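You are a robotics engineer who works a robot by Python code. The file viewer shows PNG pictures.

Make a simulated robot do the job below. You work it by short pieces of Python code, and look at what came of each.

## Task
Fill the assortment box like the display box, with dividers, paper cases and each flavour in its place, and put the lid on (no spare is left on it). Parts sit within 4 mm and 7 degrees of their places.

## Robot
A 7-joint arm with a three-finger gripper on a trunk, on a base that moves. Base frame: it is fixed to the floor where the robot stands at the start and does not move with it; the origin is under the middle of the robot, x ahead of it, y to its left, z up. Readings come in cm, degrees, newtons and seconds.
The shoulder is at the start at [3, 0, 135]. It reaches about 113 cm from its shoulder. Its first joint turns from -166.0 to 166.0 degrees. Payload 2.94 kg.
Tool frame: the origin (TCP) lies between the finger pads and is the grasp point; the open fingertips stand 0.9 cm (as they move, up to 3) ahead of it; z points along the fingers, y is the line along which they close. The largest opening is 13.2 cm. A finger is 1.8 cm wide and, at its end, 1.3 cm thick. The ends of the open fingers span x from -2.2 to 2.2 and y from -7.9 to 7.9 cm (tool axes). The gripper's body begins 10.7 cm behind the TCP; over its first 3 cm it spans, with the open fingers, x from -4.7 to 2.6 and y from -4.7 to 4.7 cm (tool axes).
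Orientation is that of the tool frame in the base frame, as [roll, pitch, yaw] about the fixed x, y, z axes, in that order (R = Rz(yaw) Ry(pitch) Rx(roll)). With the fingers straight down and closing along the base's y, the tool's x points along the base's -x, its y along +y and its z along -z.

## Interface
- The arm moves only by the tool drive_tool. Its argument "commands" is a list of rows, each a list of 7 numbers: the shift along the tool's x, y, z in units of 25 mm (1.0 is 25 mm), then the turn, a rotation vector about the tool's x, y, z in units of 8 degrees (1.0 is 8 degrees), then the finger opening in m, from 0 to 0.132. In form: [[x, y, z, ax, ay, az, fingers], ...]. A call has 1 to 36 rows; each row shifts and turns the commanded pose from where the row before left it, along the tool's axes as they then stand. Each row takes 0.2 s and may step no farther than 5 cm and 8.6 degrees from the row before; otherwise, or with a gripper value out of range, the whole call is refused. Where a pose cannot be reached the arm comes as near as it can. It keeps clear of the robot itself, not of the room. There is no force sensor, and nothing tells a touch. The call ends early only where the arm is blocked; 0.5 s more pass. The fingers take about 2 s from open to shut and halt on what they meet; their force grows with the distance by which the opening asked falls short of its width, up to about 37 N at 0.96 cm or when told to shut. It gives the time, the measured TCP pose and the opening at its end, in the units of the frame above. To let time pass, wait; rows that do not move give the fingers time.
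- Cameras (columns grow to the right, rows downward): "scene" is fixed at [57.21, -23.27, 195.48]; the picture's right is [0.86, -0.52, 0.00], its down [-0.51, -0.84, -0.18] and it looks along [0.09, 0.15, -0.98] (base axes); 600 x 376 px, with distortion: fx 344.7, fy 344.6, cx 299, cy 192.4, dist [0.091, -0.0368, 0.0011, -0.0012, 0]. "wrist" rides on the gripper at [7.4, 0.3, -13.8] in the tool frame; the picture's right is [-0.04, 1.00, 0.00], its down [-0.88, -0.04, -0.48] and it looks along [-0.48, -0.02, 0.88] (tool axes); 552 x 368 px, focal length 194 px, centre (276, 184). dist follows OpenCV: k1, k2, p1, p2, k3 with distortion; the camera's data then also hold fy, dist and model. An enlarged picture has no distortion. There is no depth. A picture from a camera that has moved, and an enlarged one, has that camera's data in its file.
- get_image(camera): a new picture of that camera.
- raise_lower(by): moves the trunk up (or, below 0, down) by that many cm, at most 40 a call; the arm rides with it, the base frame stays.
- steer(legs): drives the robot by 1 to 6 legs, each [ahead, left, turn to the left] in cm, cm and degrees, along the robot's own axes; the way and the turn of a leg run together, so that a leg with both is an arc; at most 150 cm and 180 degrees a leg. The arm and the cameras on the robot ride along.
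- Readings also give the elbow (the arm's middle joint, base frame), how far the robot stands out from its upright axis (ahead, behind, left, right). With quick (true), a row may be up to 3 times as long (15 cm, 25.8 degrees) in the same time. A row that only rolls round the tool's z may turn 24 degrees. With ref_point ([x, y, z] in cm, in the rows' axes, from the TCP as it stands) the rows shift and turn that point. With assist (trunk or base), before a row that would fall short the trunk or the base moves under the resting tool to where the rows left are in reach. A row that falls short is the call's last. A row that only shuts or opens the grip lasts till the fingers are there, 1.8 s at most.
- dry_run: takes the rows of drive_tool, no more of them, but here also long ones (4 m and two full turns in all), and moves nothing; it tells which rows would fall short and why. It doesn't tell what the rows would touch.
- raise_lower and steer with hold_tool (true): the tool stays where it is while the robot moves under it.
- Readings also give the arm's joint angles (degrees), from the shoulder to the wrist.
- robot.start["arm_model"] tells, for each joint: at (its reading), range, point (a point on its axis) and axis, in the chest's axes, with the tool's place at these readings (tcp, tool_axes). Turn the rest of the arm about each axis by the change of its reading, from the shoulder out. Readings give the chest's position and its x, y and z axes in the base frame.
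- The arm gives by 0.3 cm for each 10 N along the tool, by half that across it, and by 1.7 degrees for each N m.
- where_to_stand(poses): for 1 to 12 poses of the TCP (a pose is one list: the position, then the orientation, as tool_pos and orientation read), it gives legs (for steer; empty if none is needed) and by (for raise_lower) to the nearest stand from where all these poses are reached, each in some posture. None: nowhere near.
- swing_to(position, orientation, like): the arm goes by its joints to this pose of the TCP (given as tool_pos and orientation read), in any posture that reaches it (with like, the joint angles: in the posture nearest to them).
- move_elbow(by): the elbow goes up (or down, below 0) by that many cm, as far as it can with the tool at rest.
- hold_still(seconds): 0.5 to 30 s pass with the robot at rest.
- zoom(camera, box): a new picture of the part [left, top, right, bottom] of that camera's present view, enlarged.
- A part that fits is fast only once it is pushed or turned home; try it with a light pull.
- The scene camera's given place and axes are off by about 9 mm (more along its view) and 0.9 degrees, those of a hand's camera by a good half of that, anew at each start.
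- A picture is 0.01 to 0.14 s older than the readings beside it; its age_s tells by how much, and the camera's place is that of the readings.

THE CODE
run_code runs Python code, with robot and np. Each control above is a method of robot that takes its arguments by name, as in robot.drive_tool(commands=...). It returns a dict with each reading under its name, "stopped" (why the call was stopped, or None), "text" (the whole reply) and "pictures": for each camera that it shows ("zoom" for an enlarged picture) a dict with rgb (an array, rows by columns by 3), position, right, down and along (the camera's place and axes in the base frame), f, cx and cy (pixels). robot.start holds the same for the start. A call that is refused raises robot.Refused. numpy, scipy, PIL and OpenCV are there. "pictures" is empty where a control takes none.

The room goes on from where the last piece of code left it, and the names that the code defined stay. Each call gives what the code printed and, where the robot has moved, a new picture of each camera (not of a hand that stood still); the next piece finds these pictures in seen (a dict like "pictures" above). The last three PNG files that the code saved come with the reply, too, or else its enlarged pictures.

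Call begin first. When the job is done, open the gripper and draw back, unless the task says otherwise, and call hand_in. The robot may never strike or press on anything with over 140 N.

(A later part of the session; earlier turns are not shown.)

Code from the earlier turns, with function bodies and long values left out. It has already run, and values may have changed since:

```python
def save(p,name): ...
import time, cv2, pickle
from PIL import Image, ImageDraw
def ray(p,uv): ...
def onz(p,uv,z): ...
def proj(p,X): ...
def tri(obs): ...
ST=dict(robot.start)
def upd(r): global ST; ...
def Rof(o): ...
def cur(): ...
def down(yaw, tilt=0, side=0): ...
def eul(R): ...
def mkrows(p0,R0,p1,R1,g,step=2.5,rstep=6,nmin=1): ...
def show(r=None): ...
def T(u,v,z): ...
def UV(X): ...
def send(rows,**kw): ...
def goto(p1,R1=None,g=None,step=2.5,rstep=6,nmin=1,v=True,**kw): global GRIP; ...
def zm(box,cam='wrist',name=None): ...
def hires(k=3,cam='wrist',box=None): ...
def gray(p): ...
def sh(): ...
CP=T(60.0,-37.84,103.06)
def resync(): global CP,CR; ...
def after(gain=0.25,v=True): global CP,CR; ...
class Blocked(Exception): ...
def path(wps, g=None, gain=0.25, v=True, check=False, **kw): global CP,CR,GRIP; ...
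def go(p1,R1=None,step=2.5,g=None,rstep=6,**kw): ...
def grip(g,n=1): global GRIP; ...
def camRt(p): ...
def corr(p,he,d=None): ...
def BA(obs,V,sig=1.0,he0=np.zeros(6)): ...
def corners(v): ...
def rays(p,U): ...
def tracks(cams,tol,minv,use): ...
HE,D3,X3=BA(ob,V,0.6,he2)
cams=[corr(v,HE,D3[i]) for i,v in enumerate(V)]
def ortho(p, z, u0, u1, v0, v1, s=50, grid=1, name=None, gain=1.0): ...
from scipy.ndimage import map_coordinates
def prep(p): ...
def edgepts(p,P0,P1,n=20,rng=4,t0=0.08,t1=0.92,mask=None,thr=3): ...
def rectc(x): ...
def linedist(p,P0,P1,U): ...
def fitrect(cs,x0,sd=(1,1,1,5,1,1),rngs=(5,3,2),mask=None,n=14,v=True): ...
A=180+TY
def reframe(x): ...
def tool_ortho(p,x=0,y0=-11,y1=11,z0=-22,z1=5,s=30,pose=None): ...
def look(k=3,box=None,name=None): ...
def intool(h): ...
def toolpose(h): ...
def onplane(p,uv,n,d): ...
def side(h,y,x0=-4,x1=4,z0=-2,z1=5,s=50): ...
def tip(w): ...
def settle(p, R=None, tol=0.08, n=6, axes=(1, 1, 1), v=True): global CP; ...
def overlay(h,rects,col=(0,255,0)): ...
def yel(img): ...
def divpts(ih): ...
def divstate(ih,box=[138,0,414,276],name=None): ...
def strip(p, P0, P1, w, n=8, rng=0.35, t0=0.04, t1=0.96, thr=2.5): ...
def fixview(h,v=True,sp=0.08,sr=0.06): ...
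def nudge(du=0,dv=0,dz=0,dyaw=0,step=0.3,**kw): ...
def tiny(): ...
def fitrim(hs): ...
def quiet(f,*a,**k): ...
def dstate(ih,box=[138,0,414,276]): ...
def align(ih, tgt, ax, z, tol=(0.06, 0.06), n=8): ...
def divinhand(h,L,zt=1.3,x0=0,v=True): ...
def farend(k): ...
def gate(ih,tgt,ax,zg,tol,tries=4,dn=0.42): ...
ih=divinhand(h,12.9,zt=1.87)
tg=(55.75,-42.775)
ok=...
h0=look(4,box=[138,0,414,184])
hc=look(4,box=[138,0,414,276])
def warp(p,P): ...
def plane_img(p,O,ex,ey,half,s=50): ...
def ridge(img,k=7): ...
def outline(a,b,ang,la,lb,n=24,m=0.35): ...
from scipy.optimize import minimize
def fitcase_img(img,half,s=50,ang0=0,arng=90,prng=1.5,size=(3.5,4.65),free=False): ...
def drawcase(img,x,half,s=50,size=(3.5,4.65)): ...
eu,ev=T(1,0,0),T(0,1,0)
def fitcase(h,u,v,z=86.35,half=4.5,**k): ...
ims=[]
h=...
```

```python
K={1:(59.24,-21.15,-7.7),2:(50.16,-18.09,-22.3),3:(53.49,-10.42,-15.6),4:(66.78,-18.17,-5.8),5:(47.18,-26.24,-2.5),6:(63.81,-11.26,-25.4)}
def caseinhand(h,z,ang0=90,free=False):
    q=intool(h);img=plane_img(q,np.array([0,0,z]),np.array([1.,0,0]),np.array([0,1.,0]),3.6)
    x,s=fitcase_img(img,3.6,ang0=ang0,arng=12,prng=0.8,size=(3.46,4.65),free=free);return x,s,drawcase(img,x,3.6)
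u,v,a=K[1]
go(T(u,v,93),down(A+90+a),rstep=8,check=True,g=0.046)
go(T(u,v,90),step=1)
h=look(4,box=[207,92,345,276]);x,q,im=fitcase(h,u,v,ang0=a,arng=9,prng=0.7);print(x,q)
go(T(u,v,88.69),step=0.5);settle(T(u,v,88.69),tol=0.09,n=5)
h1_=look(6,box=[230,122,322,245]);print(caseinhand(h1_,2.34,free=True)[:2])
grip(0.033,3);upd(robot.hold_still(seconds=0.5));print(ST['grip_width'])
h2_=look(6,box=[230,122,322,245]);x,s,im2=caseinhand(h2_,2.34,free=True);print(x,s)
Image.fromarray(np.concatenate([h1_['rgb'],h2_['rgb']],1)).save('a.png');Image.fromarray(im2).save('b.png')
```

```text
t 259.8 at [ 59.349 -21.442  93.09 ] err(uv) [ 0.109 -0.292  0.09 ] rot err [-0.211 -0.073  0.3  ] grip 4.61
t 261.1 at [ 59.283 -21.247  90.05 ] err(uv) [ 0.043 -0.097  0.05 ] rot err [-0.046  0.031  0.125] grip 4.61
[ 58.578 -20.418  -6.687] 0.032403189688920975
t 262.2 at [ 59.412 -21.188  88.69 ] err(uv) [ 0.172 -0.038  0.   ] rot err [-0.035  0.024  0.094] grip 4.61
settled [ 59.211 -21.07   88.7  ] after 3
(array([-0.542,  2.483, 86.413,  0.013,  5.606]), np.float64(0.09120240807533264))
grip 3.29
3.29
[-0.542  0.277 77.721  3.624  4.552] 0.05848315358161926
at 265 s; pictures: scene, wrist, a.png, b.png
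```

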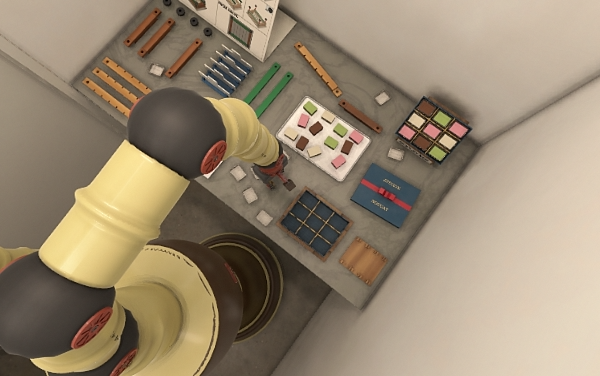

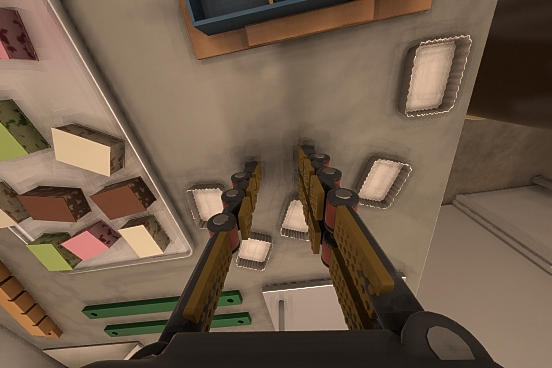

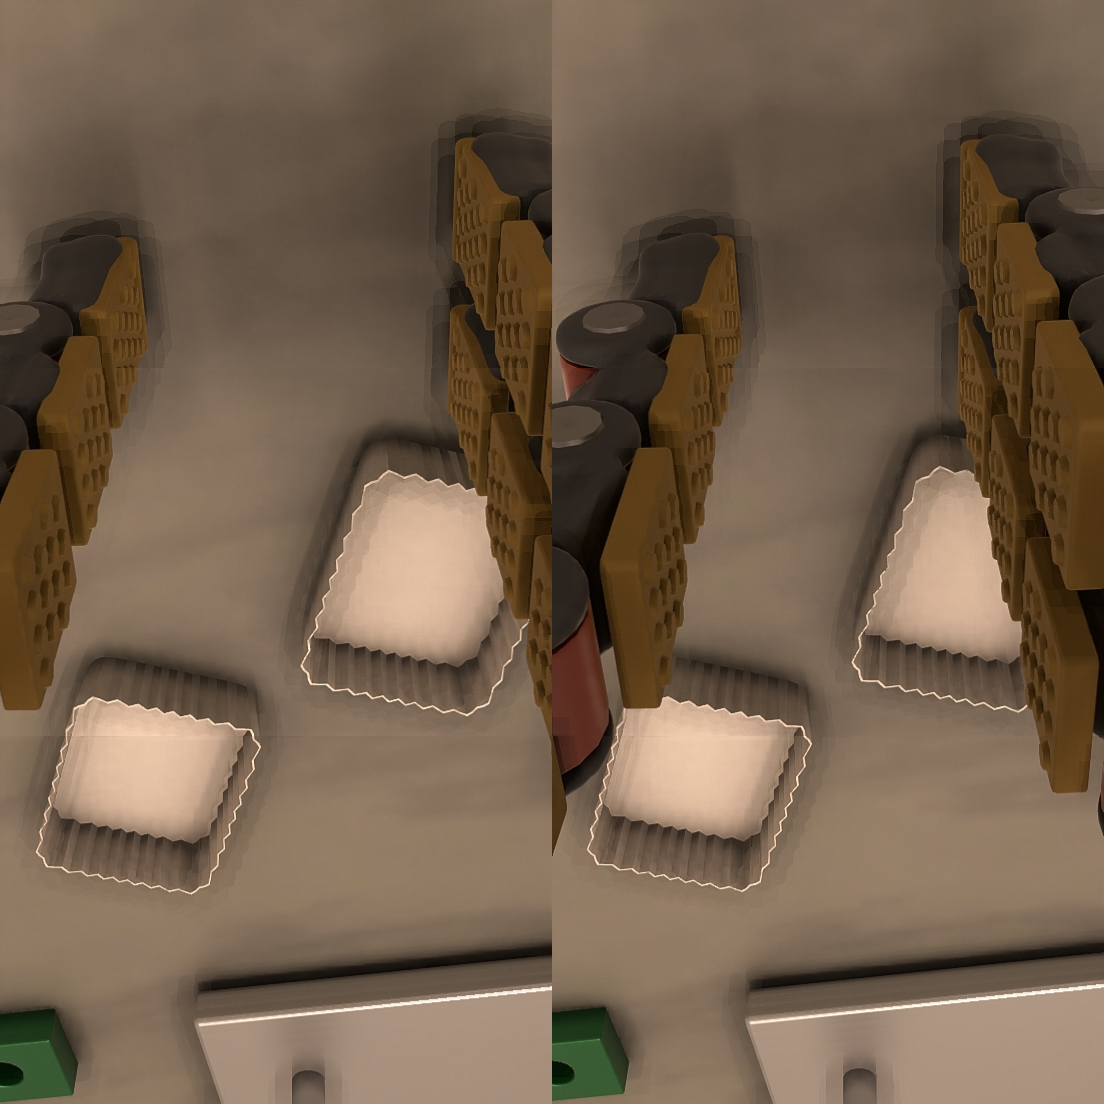

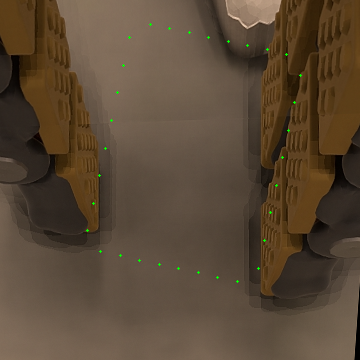

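```python
w=corr(seen['wrist'],HE)
for k,(u,v,a) in K.items(): print(k,proj(w,T(u,v,86.35)))
save(h,'a.png')
grip(0.046)
go(T(59.2,-21.1,97),step=1.5)
go(T(64,-21,99),down(A,10),rstep=8,g=0.12)
hc2=look(3);save(hc2,'b.png')
```

```text
1 [[279.697 171.013]]
2 [[383.946 185.708]]
3 [[346.79  249.908]]
4 [[208.659 210.332]]
5 [[438.355  78.611]]
6 [[254.167 255.68 ]]
grip 4.59
t 267.9 at [ 59.393 -21.096  97.   ] err(uv) [0.193 0.004 0.   ] rot err [ 0.063 -0.096  0.063] grip 4.59
t 270.8 at [ 63.937 -20.852  98.95 ] err(uv) [-0.063  0.148 -0.05 ] rot err [ 0.197  0.1   -0.135] grip 12.01
at 271 s; pictures: scene, wrist, a.png, b.png
```

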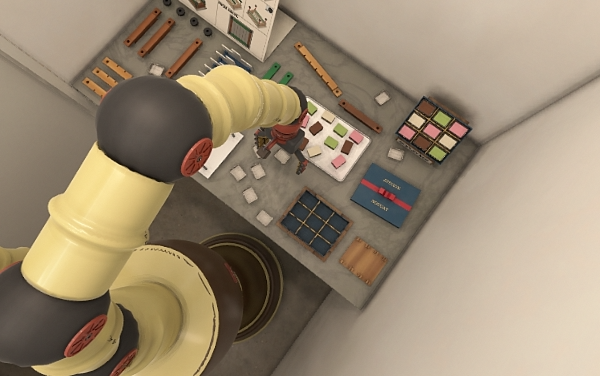

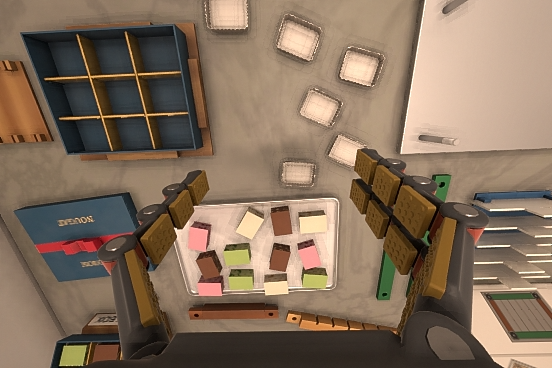

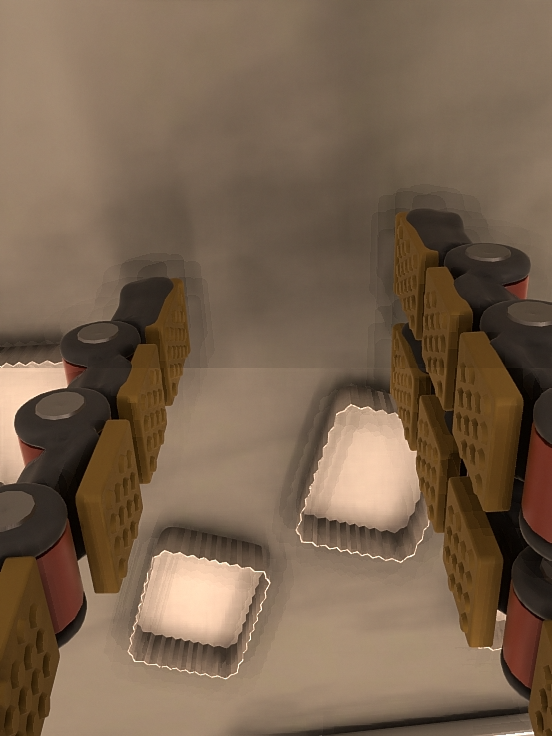

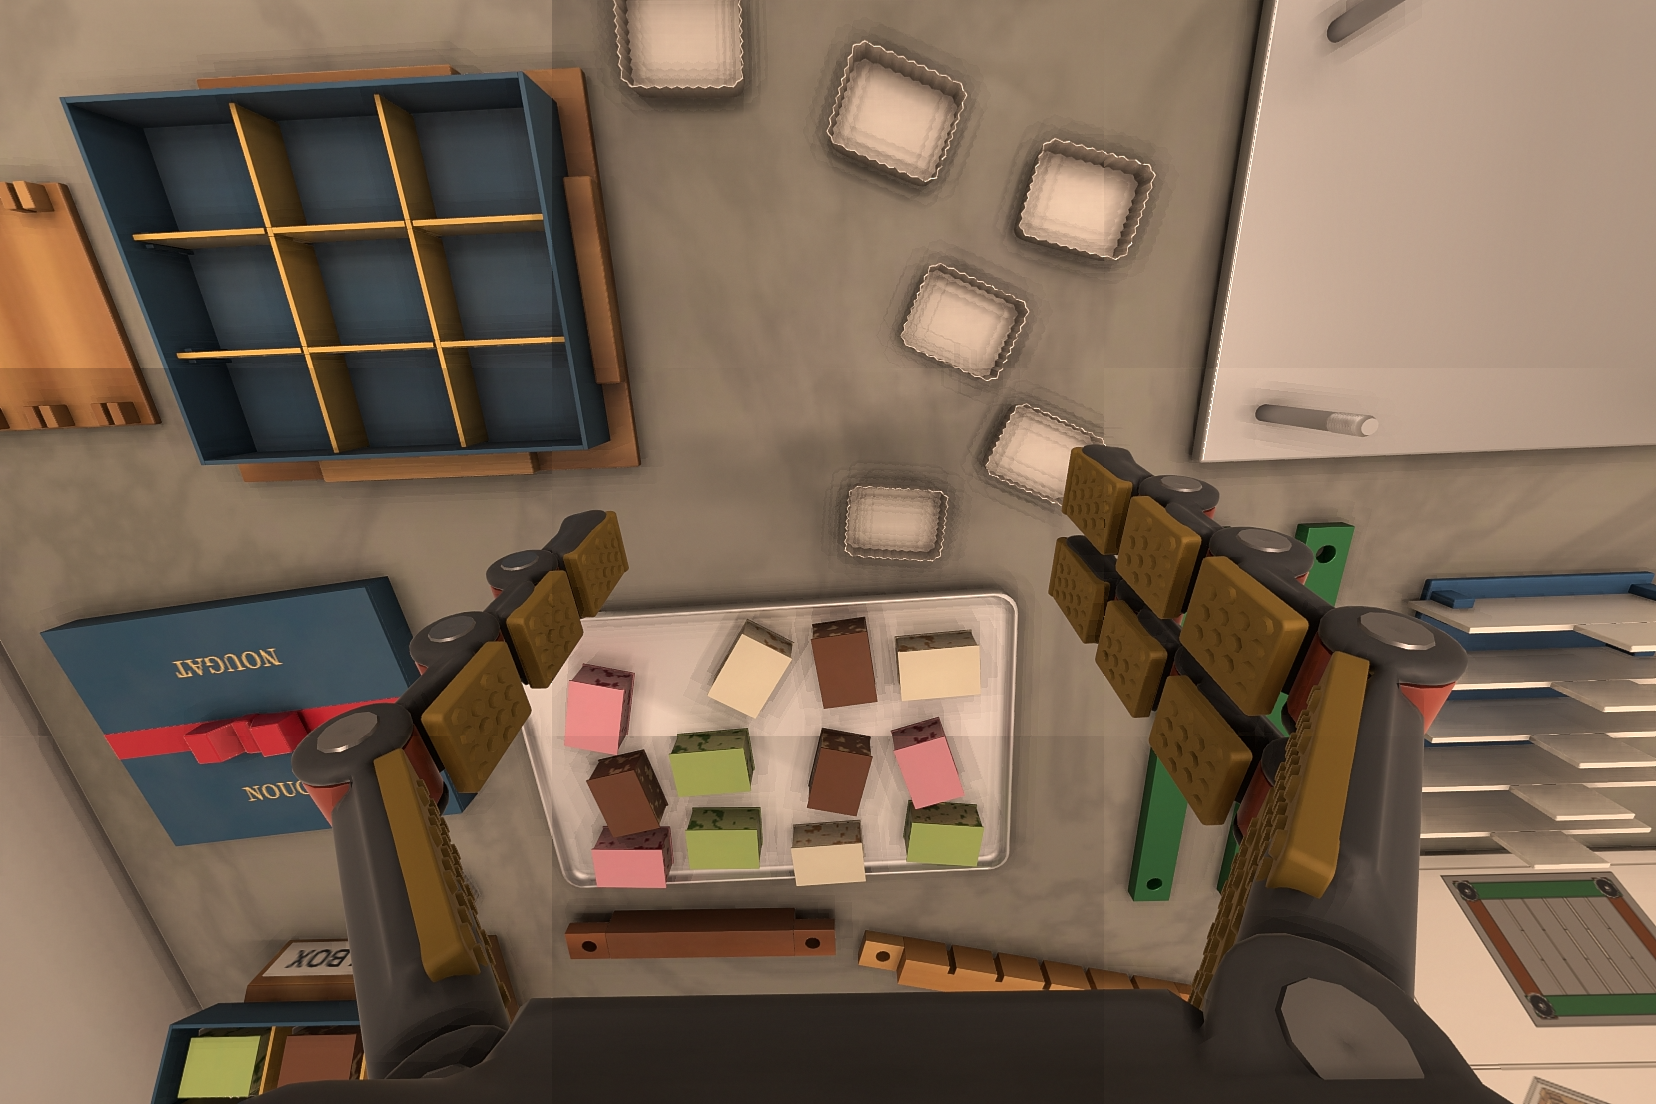

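```python
c=UV(onz(hc2,(964,322),86.35));x,q,im=fitcase(hc2,c[0],c[1]);print(x,q);K[1]=tuple(x)
for k in(2,3,4):
    print(k,K[k],fitcase(hc2,*K[k][:2],arng=45)[:2])
def pickcase(k,side=90,w=0.046,wc=0.033,depth=0.45,xoff=0,lift=True):
    u,v,a=K[k]
    if cur()[0][2]<92.5: go(CP*[1,1,0]+[0,0,93],step=1.5,v=False)
    go(T(u,v,93),down(A+side+a),rstep=8,check=True,g=w,v=False)
    zt=86.35-depth+2.79
    for it in range(3):
        go(T(u,v,90.0),down(A+side+a),step=1,v=False)
        h=look(4,box=[207,92,345,276]);x,q,im=fitcase(h,u,v,ang0=a,arng=12,prng=0.9);print(' fit',x,round(q,3))
        if q<0.075: save(h,'a.png');raise Blocked('case not where expected')
        moved=np.hypot(x[0]-u,x[1]-v)>0.35 or abs(x[2]-a)>3
        u,v,a=((np.array([u,v,a])+x)/2 if not moved else x)
        if not moved: break
    K[k]=(u,v,a);R=down(A+side+a);P=T(u,v,zt)-R.apply([xoff,0,0])
    go(P,R,step=0.5,v=False);settle(P,tol=0.09,n=5)
    h1_=look(6,box=[230,122,322,245]);x,s,im=caseinhand(h1_,2.79-depth,ang0=90 if abs(side)==90 else 0);print(' before closing',x,round(s,3))
    if s<0.075: save(h1_,'a.png');raise Blocked('case not between the fingers')
    grip(wc,3);upd(robot.hold_still(seconds=0.5));print(' width',ST['grip_width'])
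    if lift: go(P+[0,0,1],step=0.4,v=False);go(P*[1,1,0]+[0,0,93.5],step=1.2,v=False)
    h2_=look(6,box=[230,122,322,245]);x,s,im2=caseinhand(h2_,2.79-depth,ang0=90 if abs(side)==90 else 0,free=False);print(' in hand',x,round(s,3),'width',ST['grip_width'])
    Image.fromarray(np.concatenate([h1_['rgb'][:736],h2_['rgb'][:736]],1)).save('a.png');Image.fromarray(im2).save('b.png')
    return x
xh=pickcase(1)
```

```text
[ 57.962 -15.249 -24.486] 0.14255259931087494
2 (50.16, -18.09, -22.3) (array([ 50.248, -18.136, -22.314]), np.float64(0.14659100770950317))
3 (53.49, -10.42, -15.6) (array([ 53.547, -10.512, -15.64 ]), np.float64(0.1277279406785965))
4 (66.78, -18.17, -5.8) (array([ 66.769, -18.224,  -5.801]), np.float64(0.15647892653942108))
 fit [ 58.042 -15.16  -24.412] 0.129
settled [ 58.004 -15.046  88.66 ] after 4
 before closing [ 0.005  0.02  89.999] 0.121
grip 3.49
 width 3.49
 in hand [-0.098  0.014 90.321] 0.092 width 3.49
at 281 s; pictures: scene, wrist, a.png, b.png
```

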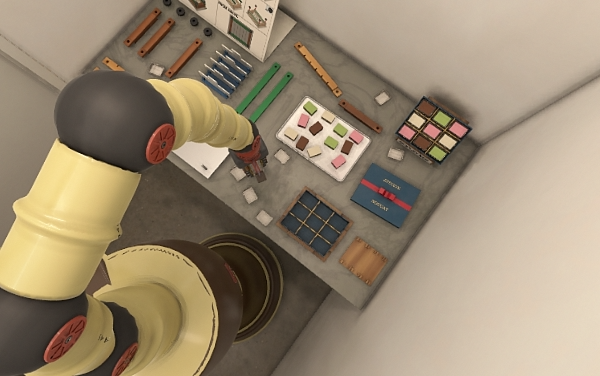

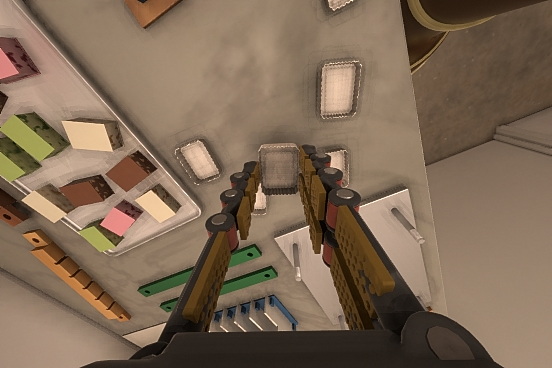

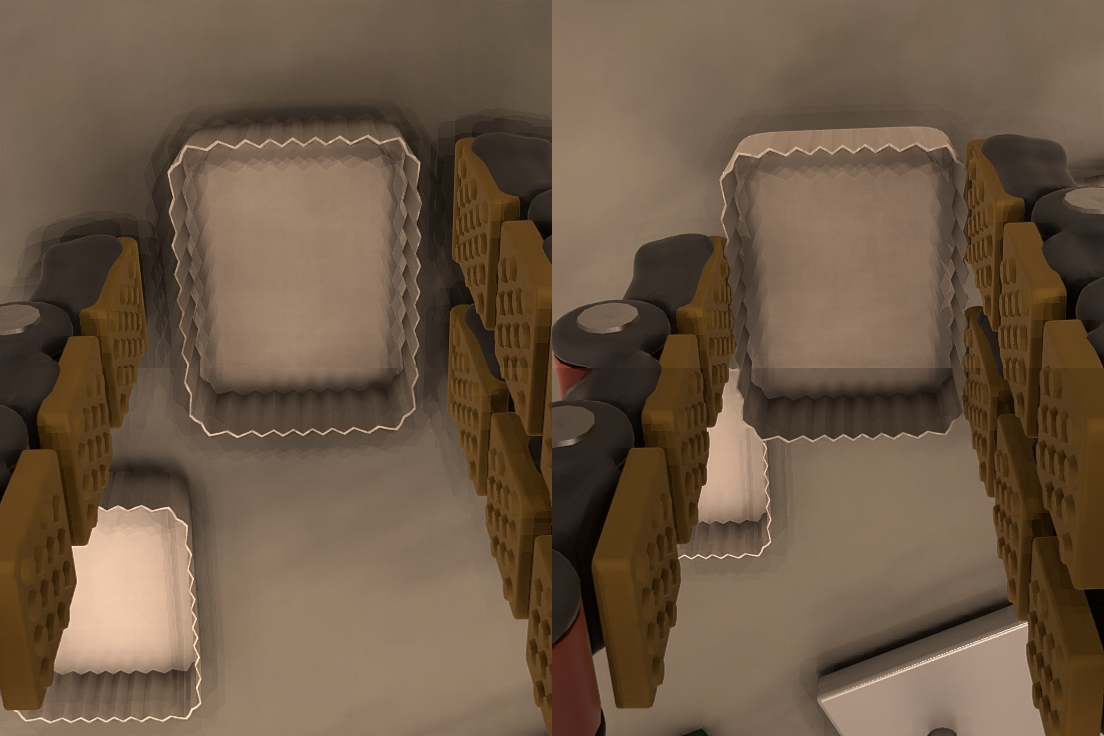

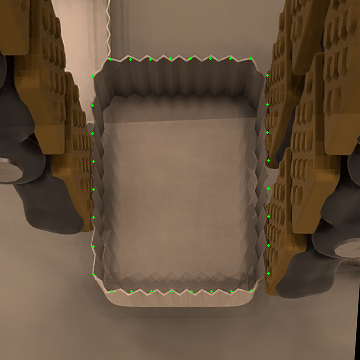

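```python
def cell(r,c): return np.array([55.75+4.4*(r-1),-39.98-5.6*(c-1)])   # r 0 = near row, c 0 = left column
def vistool(box=[138,0,414,276]):
    h0=look(4,box=box);h=fixview(h0,v=False,sr=0.1);P,R=toolpose(h)
    d=np.linalg.norm(h['position']-h0['position'])
    if d>0.4: save(h,'a.png');raise Blocked('box not where expected %.2f'%d)
    return h,P,R
def servo(off,tgt,z,tol=0.07,ztol=0.09,n=7,box=[138,0,414,276],v=True):
    # off: the part's centre in the tool frame; tgt: (u,v) for it; z: TCP height
    offs=[]
    for it in range(n):
        h,P,R=vistool(box);c=UV(P+R.apply(off));c[2]=P[2];e=c-np.array([tgt[0],tgt[1],z])
        if v: print('  e',e)
        offs.append(c-UV(CP))
        if np.abs(e[:2]).max()<tol and abs(e[2])<ztol: break
        if it==n-1: break
        d=np.array([tgt[0],tgt[1],z])-np.mean(offs[-4:],0)-UV(CP)
        if np.linalg.norm(d)<0.03: d=d-0.03*np.sign(e)
        nudge(*d)
    return h,e
def dropcase(xh,r,c,side=90,depth=0.45,wopen=0.042,zf=None):
    tg=cell(r,c);R=down(A+side-(xh[2]-(90 if abs(side)==90 else 0))*-1);off=np.array([xh[0],xh[1],2.79-depth])
    if zf is None: zf=87.86 if r==1 else 88.35
    z=zf+0.14+2.79
    P=T(tg[0],tg[1],0)-R.apply(off)*[1,1,0]
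    go(P+[0,0,93.5],R,check=True,rstep=5,v=False)
    go(P+[0,0,92.2],step=0.7,v=False);h,e=servo(off,tg,92.2,tol=0.15,ztol=0.3,n=3)
    nudge(0,0,z-UV(CP)[2],step=0.4);h,e=servo(off,tg,z)
    print(' in hand at release',caseinhand(h,2.79-depth,ang0=90 if abs(side)==90 else 0)[:2])
    grip(wopen,3)
    go(CP+[0,0,1.6],step=0.8,v=False)
    h,P,R=vistool();x,q,im=fitcase(h,tg[0],tg[1],z=87.06,ang0=0,arng=12,prng=0.6);print(' cell',r,c,'case off',x-[tg[0],tg[1],0],round(q,3))
    save(h,'a.png');Image.fromarray(im).save('b.png')
    return x-[tg[0],tg[1],0]
dropcase(xh,1,1)
```

```text
e [ 0.016 -0.09  -0.04 ]
  e [ 0.032 -0.059 -0.019]
 in hand at release (array([-0.09 , -0.013, 90.237]), np.float64(0.141518697142601))
grip 4.11
 cell 1 1 case off [ 0.109 -0.134  1.199] 0.114
at 288 s; pictures: scene, wrist, a.png, b.png
```

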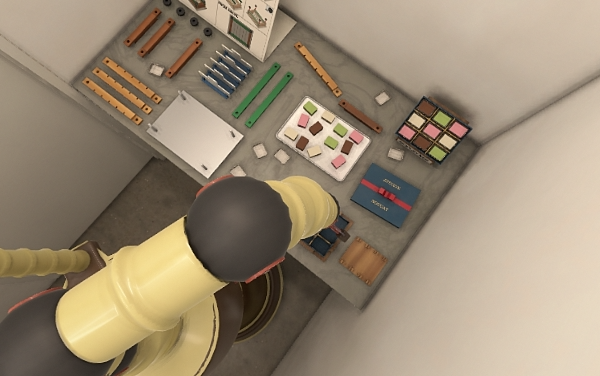

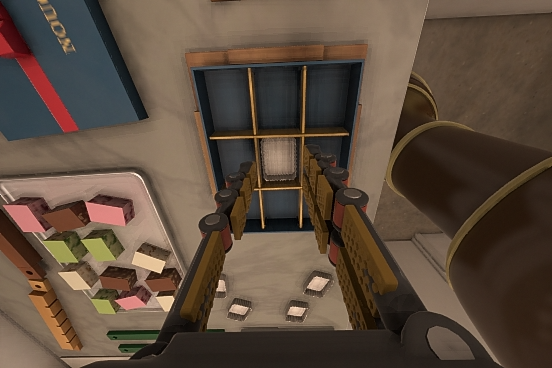

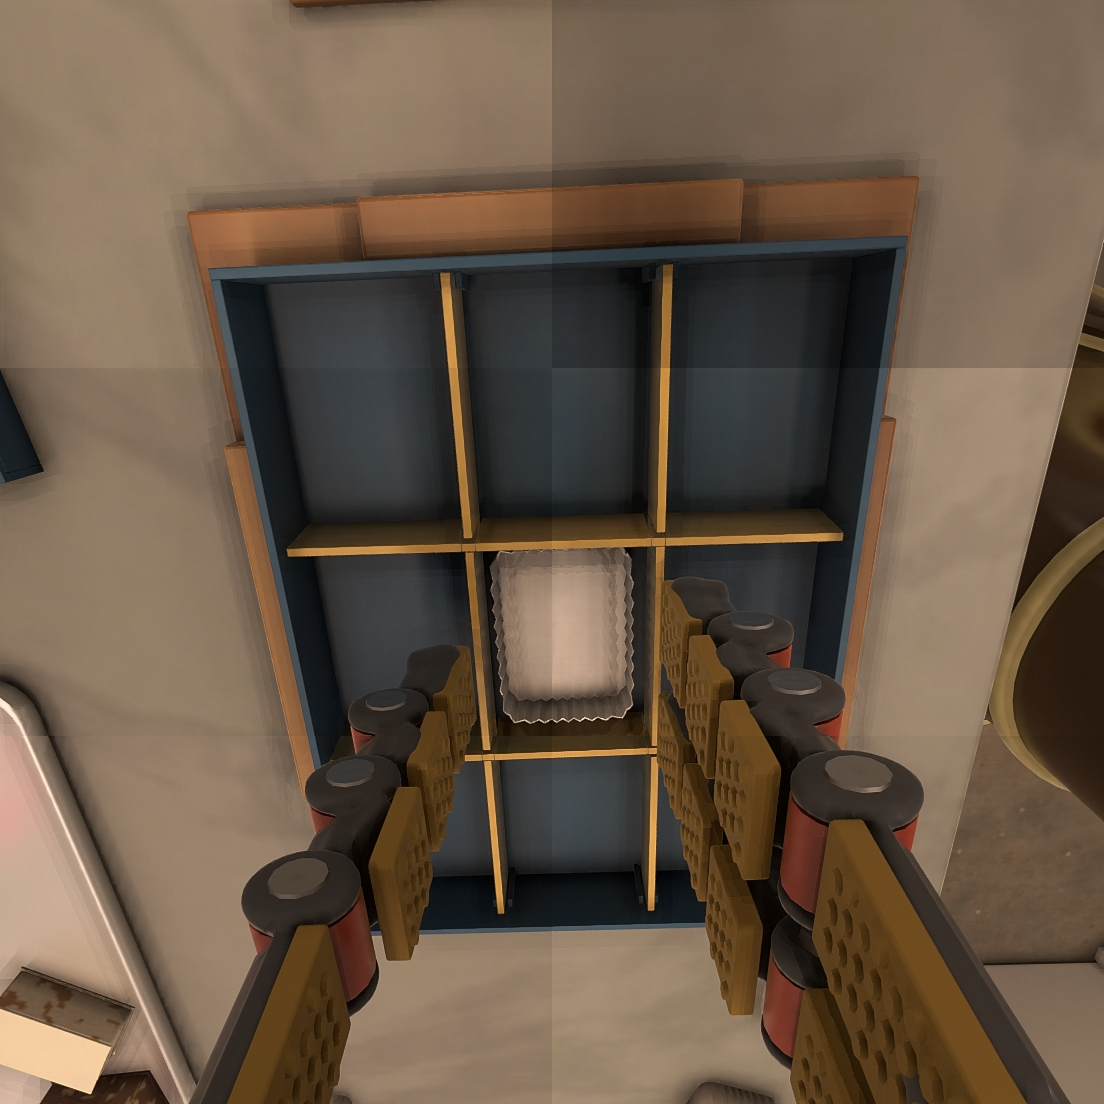

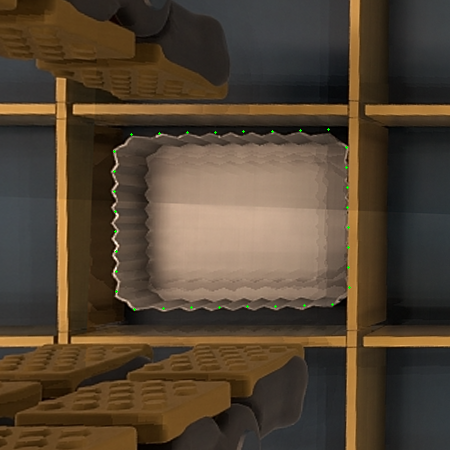

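```python
xh=pickcase(5)
if 3.35<ST['grip_width']<3.7: dropcase(xh,0,0)
```

```text
fit [ 47.268 -26.154  -2.61 ] 0.125
settled [ 47.328 -26.012  88.59 ] after 4
 before closing [ 0.075 -0.    89.998] 0.12
grip 3.47
 width 3.47
 in hand [ 0.     0.03  90.305] 0.102 width 3.47
  e [ 0.089 -0.024  0.05 ]
  e [0.171 0.107 0.011]
  e [-0.021 -0.036  0.004]
 in hand at release (array([ 0.007, -0.007, 90.406]), np.float64(0.13031116127967834))
grip 4.16
 cell 0 0 case off [ 0.034 -0.041  1.333] 0.112
at 305 s; pictures: scene, wrist, a.png, b.png
```

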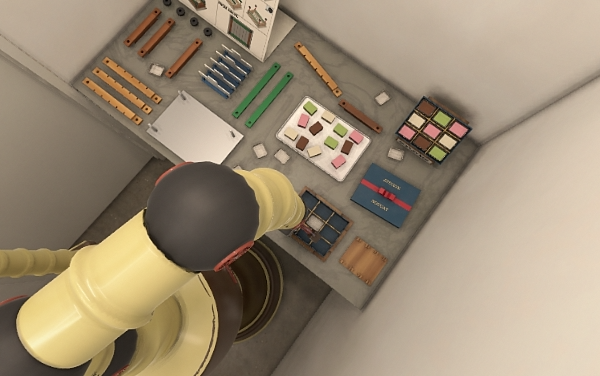

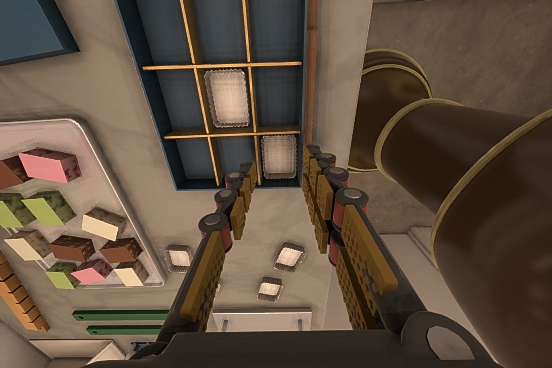

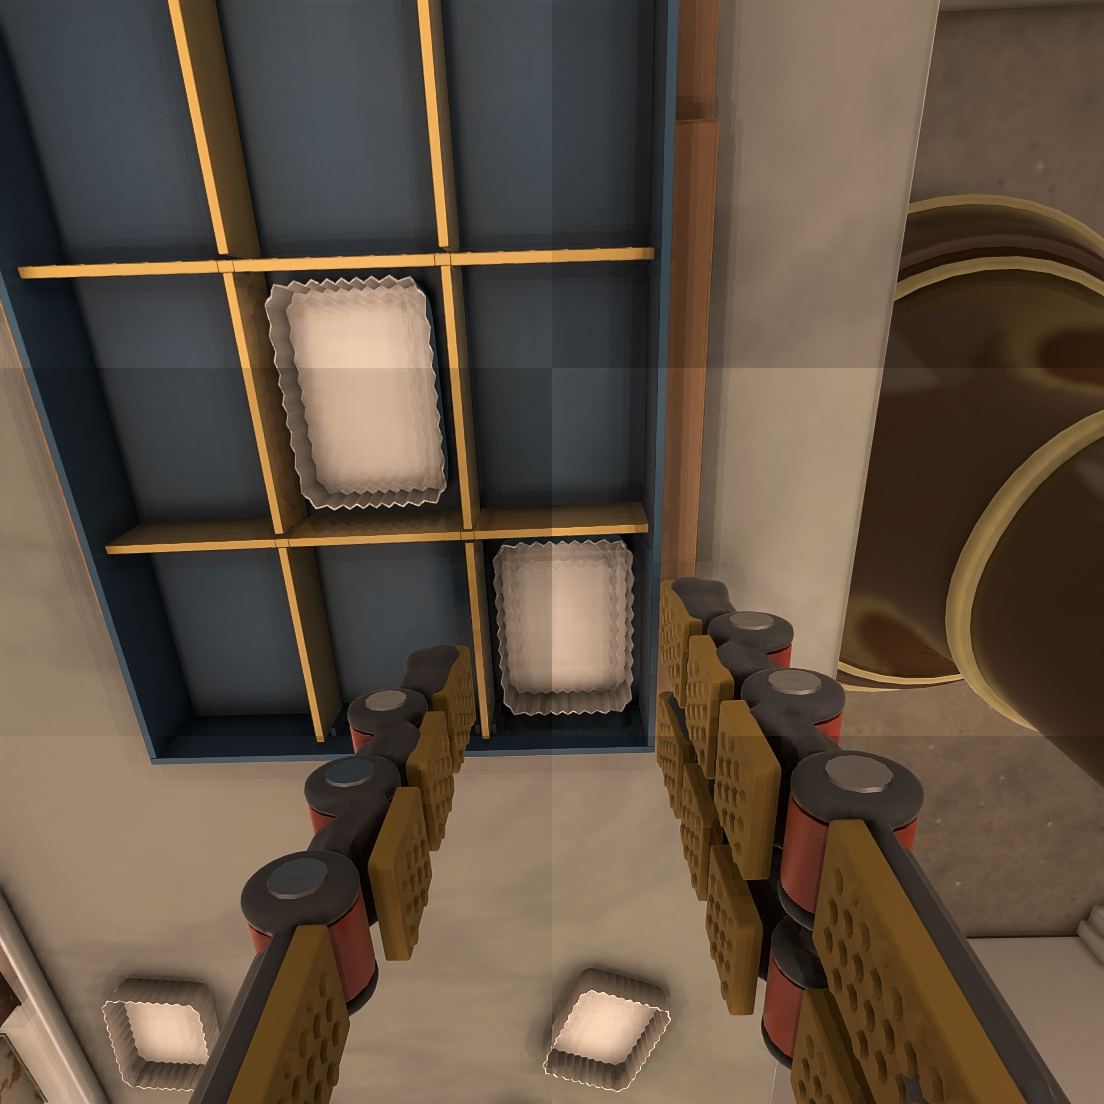

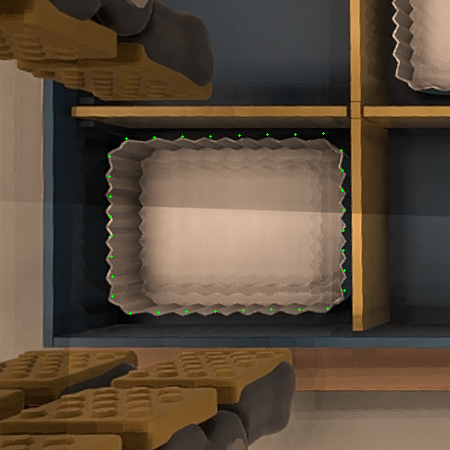

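```python
for k,r,c in[(2,0,1),(3,0,2)]:
    xh=pickcase(k)
    if not(3.35<ST['grip_width']<3.7): break
    o=dropcase(xh,r,c)
    if np.abs(o[:2]).max()>0.25 or abs(o[2])>4: break
```

```text
fit [ 50.228 -17.992 -22.471] 0.129
settled [ 50.21  -18.047  88.66 ] after 1
 before closing [ 0.049  0.01  89.722] 0.12
grip 3.43
 width 3.43
 in hand [ 0.013  0.03  90.303] 0.107 width 3.43
  e [ 0.163  0.156 -0.143]
  e [ 0.106 -0.095  0.042]
  e [-0.007 -0.174 -0.152]
  e [ 0.033 -0.039  0.028]
 in hand at release (array([ 0.025,  0.01 , 90.454]), np.float64(0.11508297175168991))
grip 4.24
 cell 0 1 case off [ 0.117 -0.073  0.784] 0.101
 fit [ 53.619 -10.434 -15.752] 0.125
settled [ 53.536 -10.493  88.7  ] after 3
 before closing [ 0.025 -0.    89.998] 0.118
grip 3.5
 width 3.5
 in hand [-0.005  0.02  90.001] 0.101 width 3.5
  e [ 0.18  -0.042  0.078]
  e [-0.033  0.146 -0.075]
  e [0.007 0.146 0.09 ]
  e [ 0.098 -0.002  0.038]
  e [-0.017 -0.069 -0.006]
 in hand at release (array([ 0.008, -0.001, 90.112]), np.float64(0.11433889716863632))
grip 4.17
 cell 0 2 case off [-0.002 -0.13   1.201] 0.094
at 342 s; pictures: scene, wrist, a.png, b.png
```

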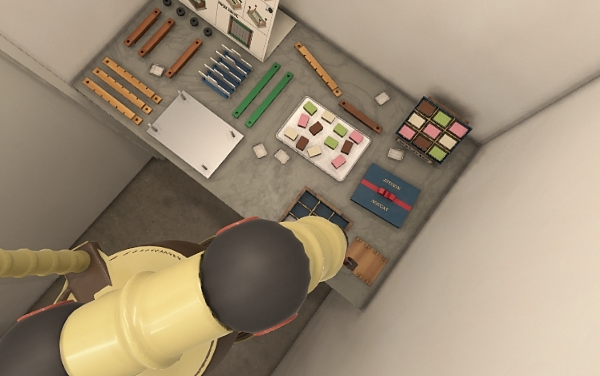

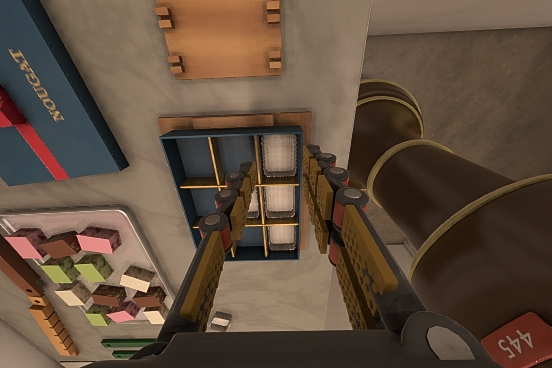

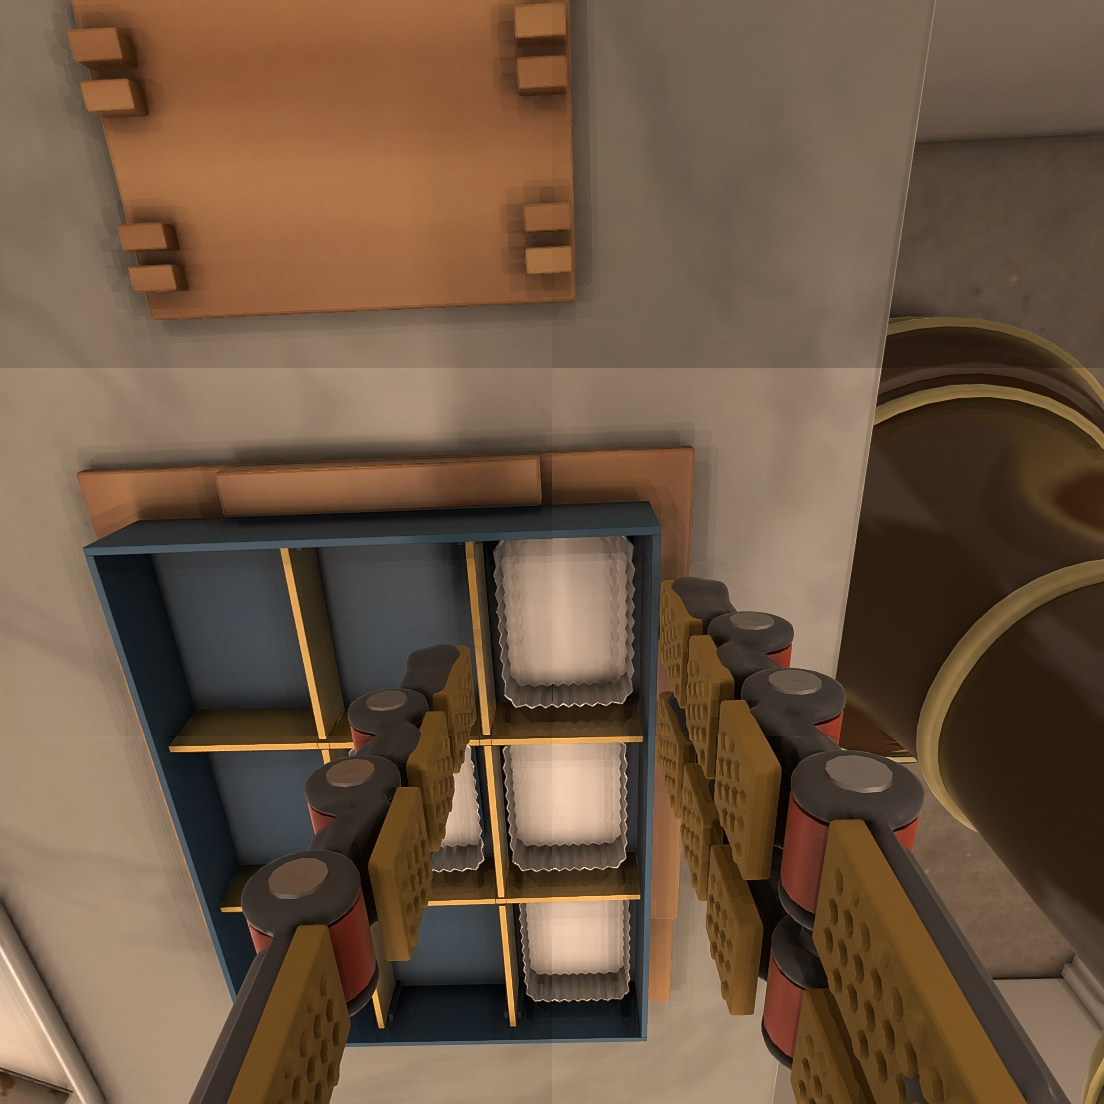

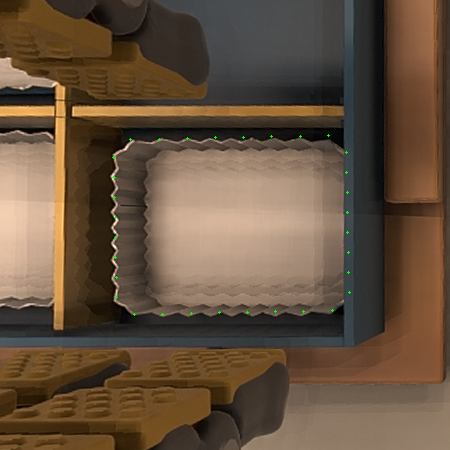

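```python
for k,r,c in[(6,2,2),(4,2,1)]:
    xh=pickcase(k,w=0.044)
    if not(3.35<ST['grip_width']<3.7): break
    o=dropcase(xh,r,c)
    if np.abs(o[:2]).max()>0.25 or abs(o[2])>4: break
```

```text
fit [ 63.743 -11.326 -25.674] 0.129
settled [ 63.704 -11.337  88.64 ] after 0
 before closing [-0.095 -0.1   90.001] 0.117
grip 3.48
 width 3.48
 in hand [-0.058  0.013 90.284] 0.09 width 3.48
  e [ 0.12  -0.109  0.028]
  e [ 0.088 -0.076 -0.094]
  e [ 0.028 -0.023  0.049]
 in hand at release (array([-0.053,  0.005, 90.32 ]), np.float64(0.135287344455719))
grip 4.18
 cell 2 2 case off [ 0.005  0.023 -0.134] 0.106
 fit [ 66.884 -18.145  -6.101] 0.129
settled [ 66.855 -18.27   88.71 ] after 4
 before closing [-0.055  0.    90.   ] 0.12
grip 3.43
 width 3.43
 in hand [ 0.01   0.038 90.202] 0.088 width 3.43
  e [-0.14   0.015 -0.049]
  e [-0.06  -0.066 -0.176]
  e [0.05  0.056 0.224]
  e [-0.044  0.058 -0.044]
 in hand at release (array([ 0.022,  0.011, 90.284]), np.float64(0.1319795399904251))
grip 4.23
 cell 2 1 case off [ 0.08  -0.005  0.002] 0.118
at 381 s; pictures: scene, wrist, a.png, b.png
```

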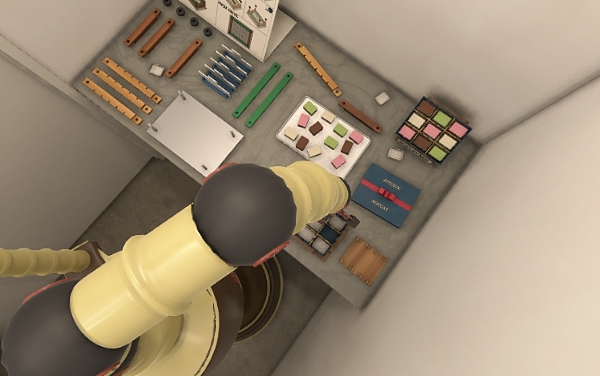

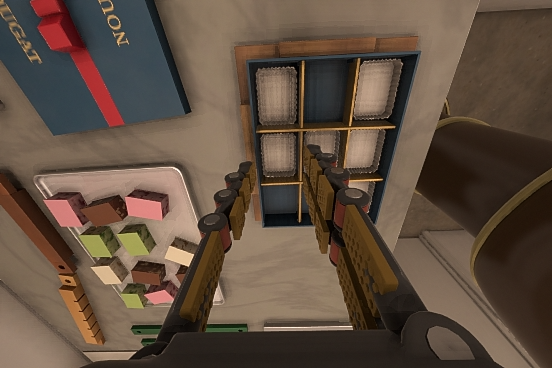

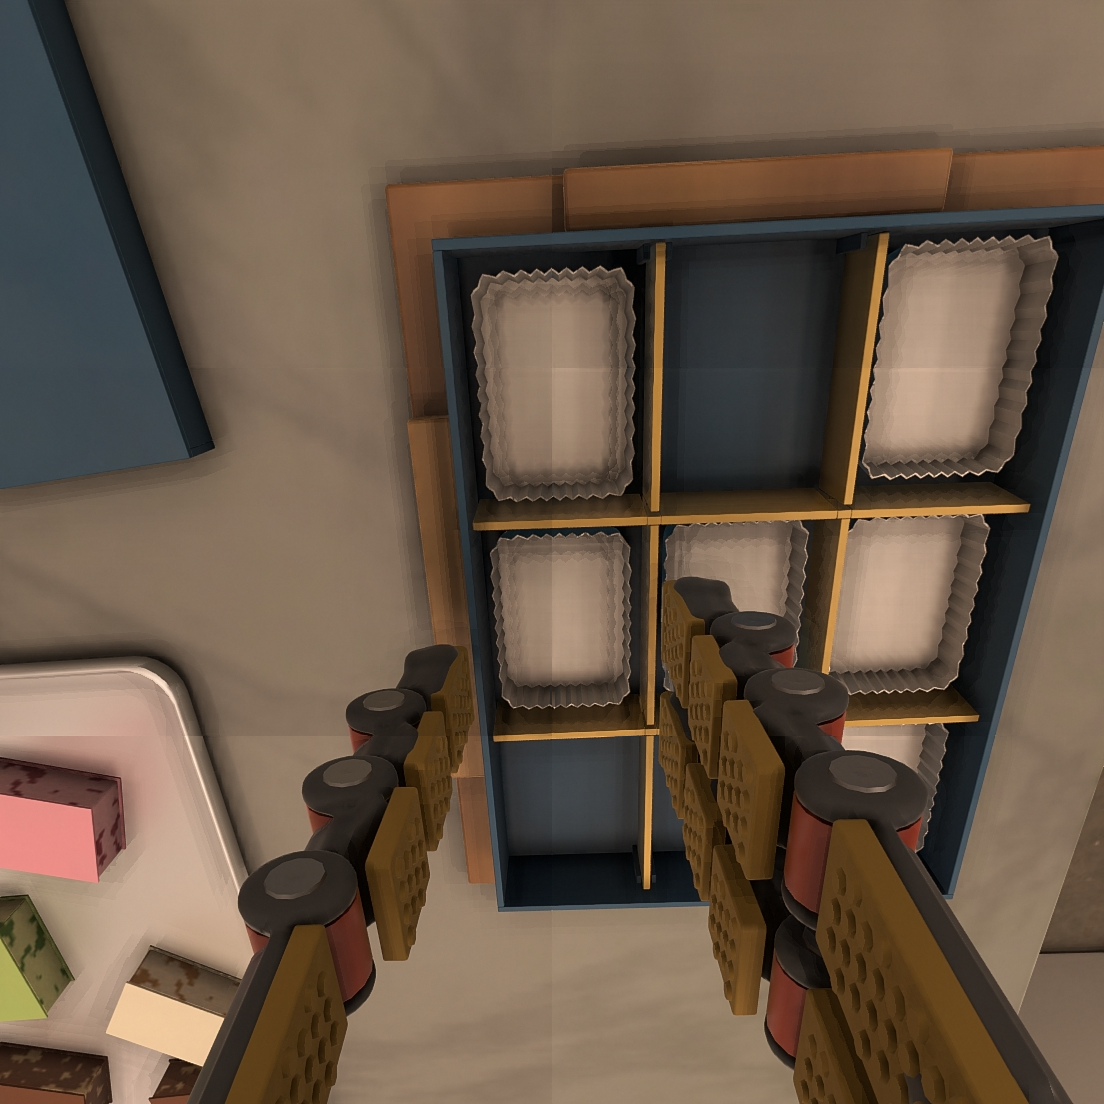

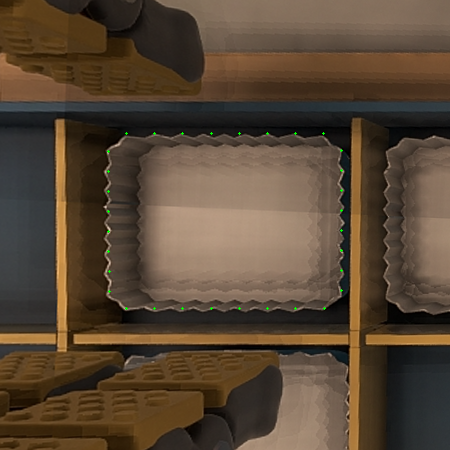

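```python
w=corr(seen['wrist'],HE);ax=np.array(ST['robot x, y, heading'][:2])
for uv in[(443,101),(452,116),(445,120),(470,124),(490,133),(510,143),(550,158),(420,197),(445,218),(470,243),(490,275),(505,300)]:
    o,d=ray(w,uv);t=((ax-o[:2])@d[:2])/(d[:2]@d[:2]);P=o+t*d;print(uv,'r %.1f z %.1f'%(np.linalg.norm(P[:2]-ax),P[2]))
go(T(62,-40,100),down(A+45),rstep=8,g=0.10)
go(T(84,-42,103),down(A,-15),rstep=8,check=True);show()
hf1=look(3);save(hf1,'a.png')
go(T(88,-30,104),down(A-30,-15),rstep=8,check=True);show()
hf2=look(3);save(hf2,'b.png')
```

```text
(443, 101) r 15.3 z 38.9
(452, 116) r 11.7 z 44.1
(445, 120) r 10.2 z 42.1
(470, 124) r 10.7 z 50.9
(490, 133) r 9.8 z 57.2
(510, 143) r 8.9 z 62.6
(550, 158) r 8.3 z 70.3
(420, 197) r 12.6 z 56.0
(445, 218) r 12.6 z 66.1
(470, 243) r 13.2 z 74.3
(490, 275) r 15.2 z 81.4
(505, 300) r 16.6 z 85.8
t 382.8 at [ 62.017 -39.949  99.79 ] err(uv) [ 0.017  0.051 -0.21 ] rot err [-0.354 -0.07  -0.199] grip 9.99
t 385.1 at [ 84.079 -41.621 102.96 ] err(uv) [ 0.079  0.379 -0.04 ] rot err [0.097 0.1   0.126] grip 9.99
t 385.1 pos [93.33, -9.54, 102.96] ori [179.9, 14.9, -159.4] grip 9.99 q [-5.0, 35.6, 30.8, 73.0, 9.1, 26.1, -23.1] elbow [56.25, -14.92, 157.87] trunk [-41.2, 12.8]
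t 386.9 at [ 87.691 -29.904 104.14 ] err(uv) [-0.309  0.096  0.14 ] rot err [-0.118  0.183  0.048] grip 9.99
t 386.9 pos [92.61, 2.7, 104.14] ori [-179.8, 14.9, 170.6] grip 9.99 q [-18.5, 37.9, 29.0, 69.0, -13.7, 31.4, 39.2] elbow [54.81, -6.82, 157.37] trunk [-41.2, 12.8]
at 387 s; pictures: scene, wrist, a.png, b.png
```

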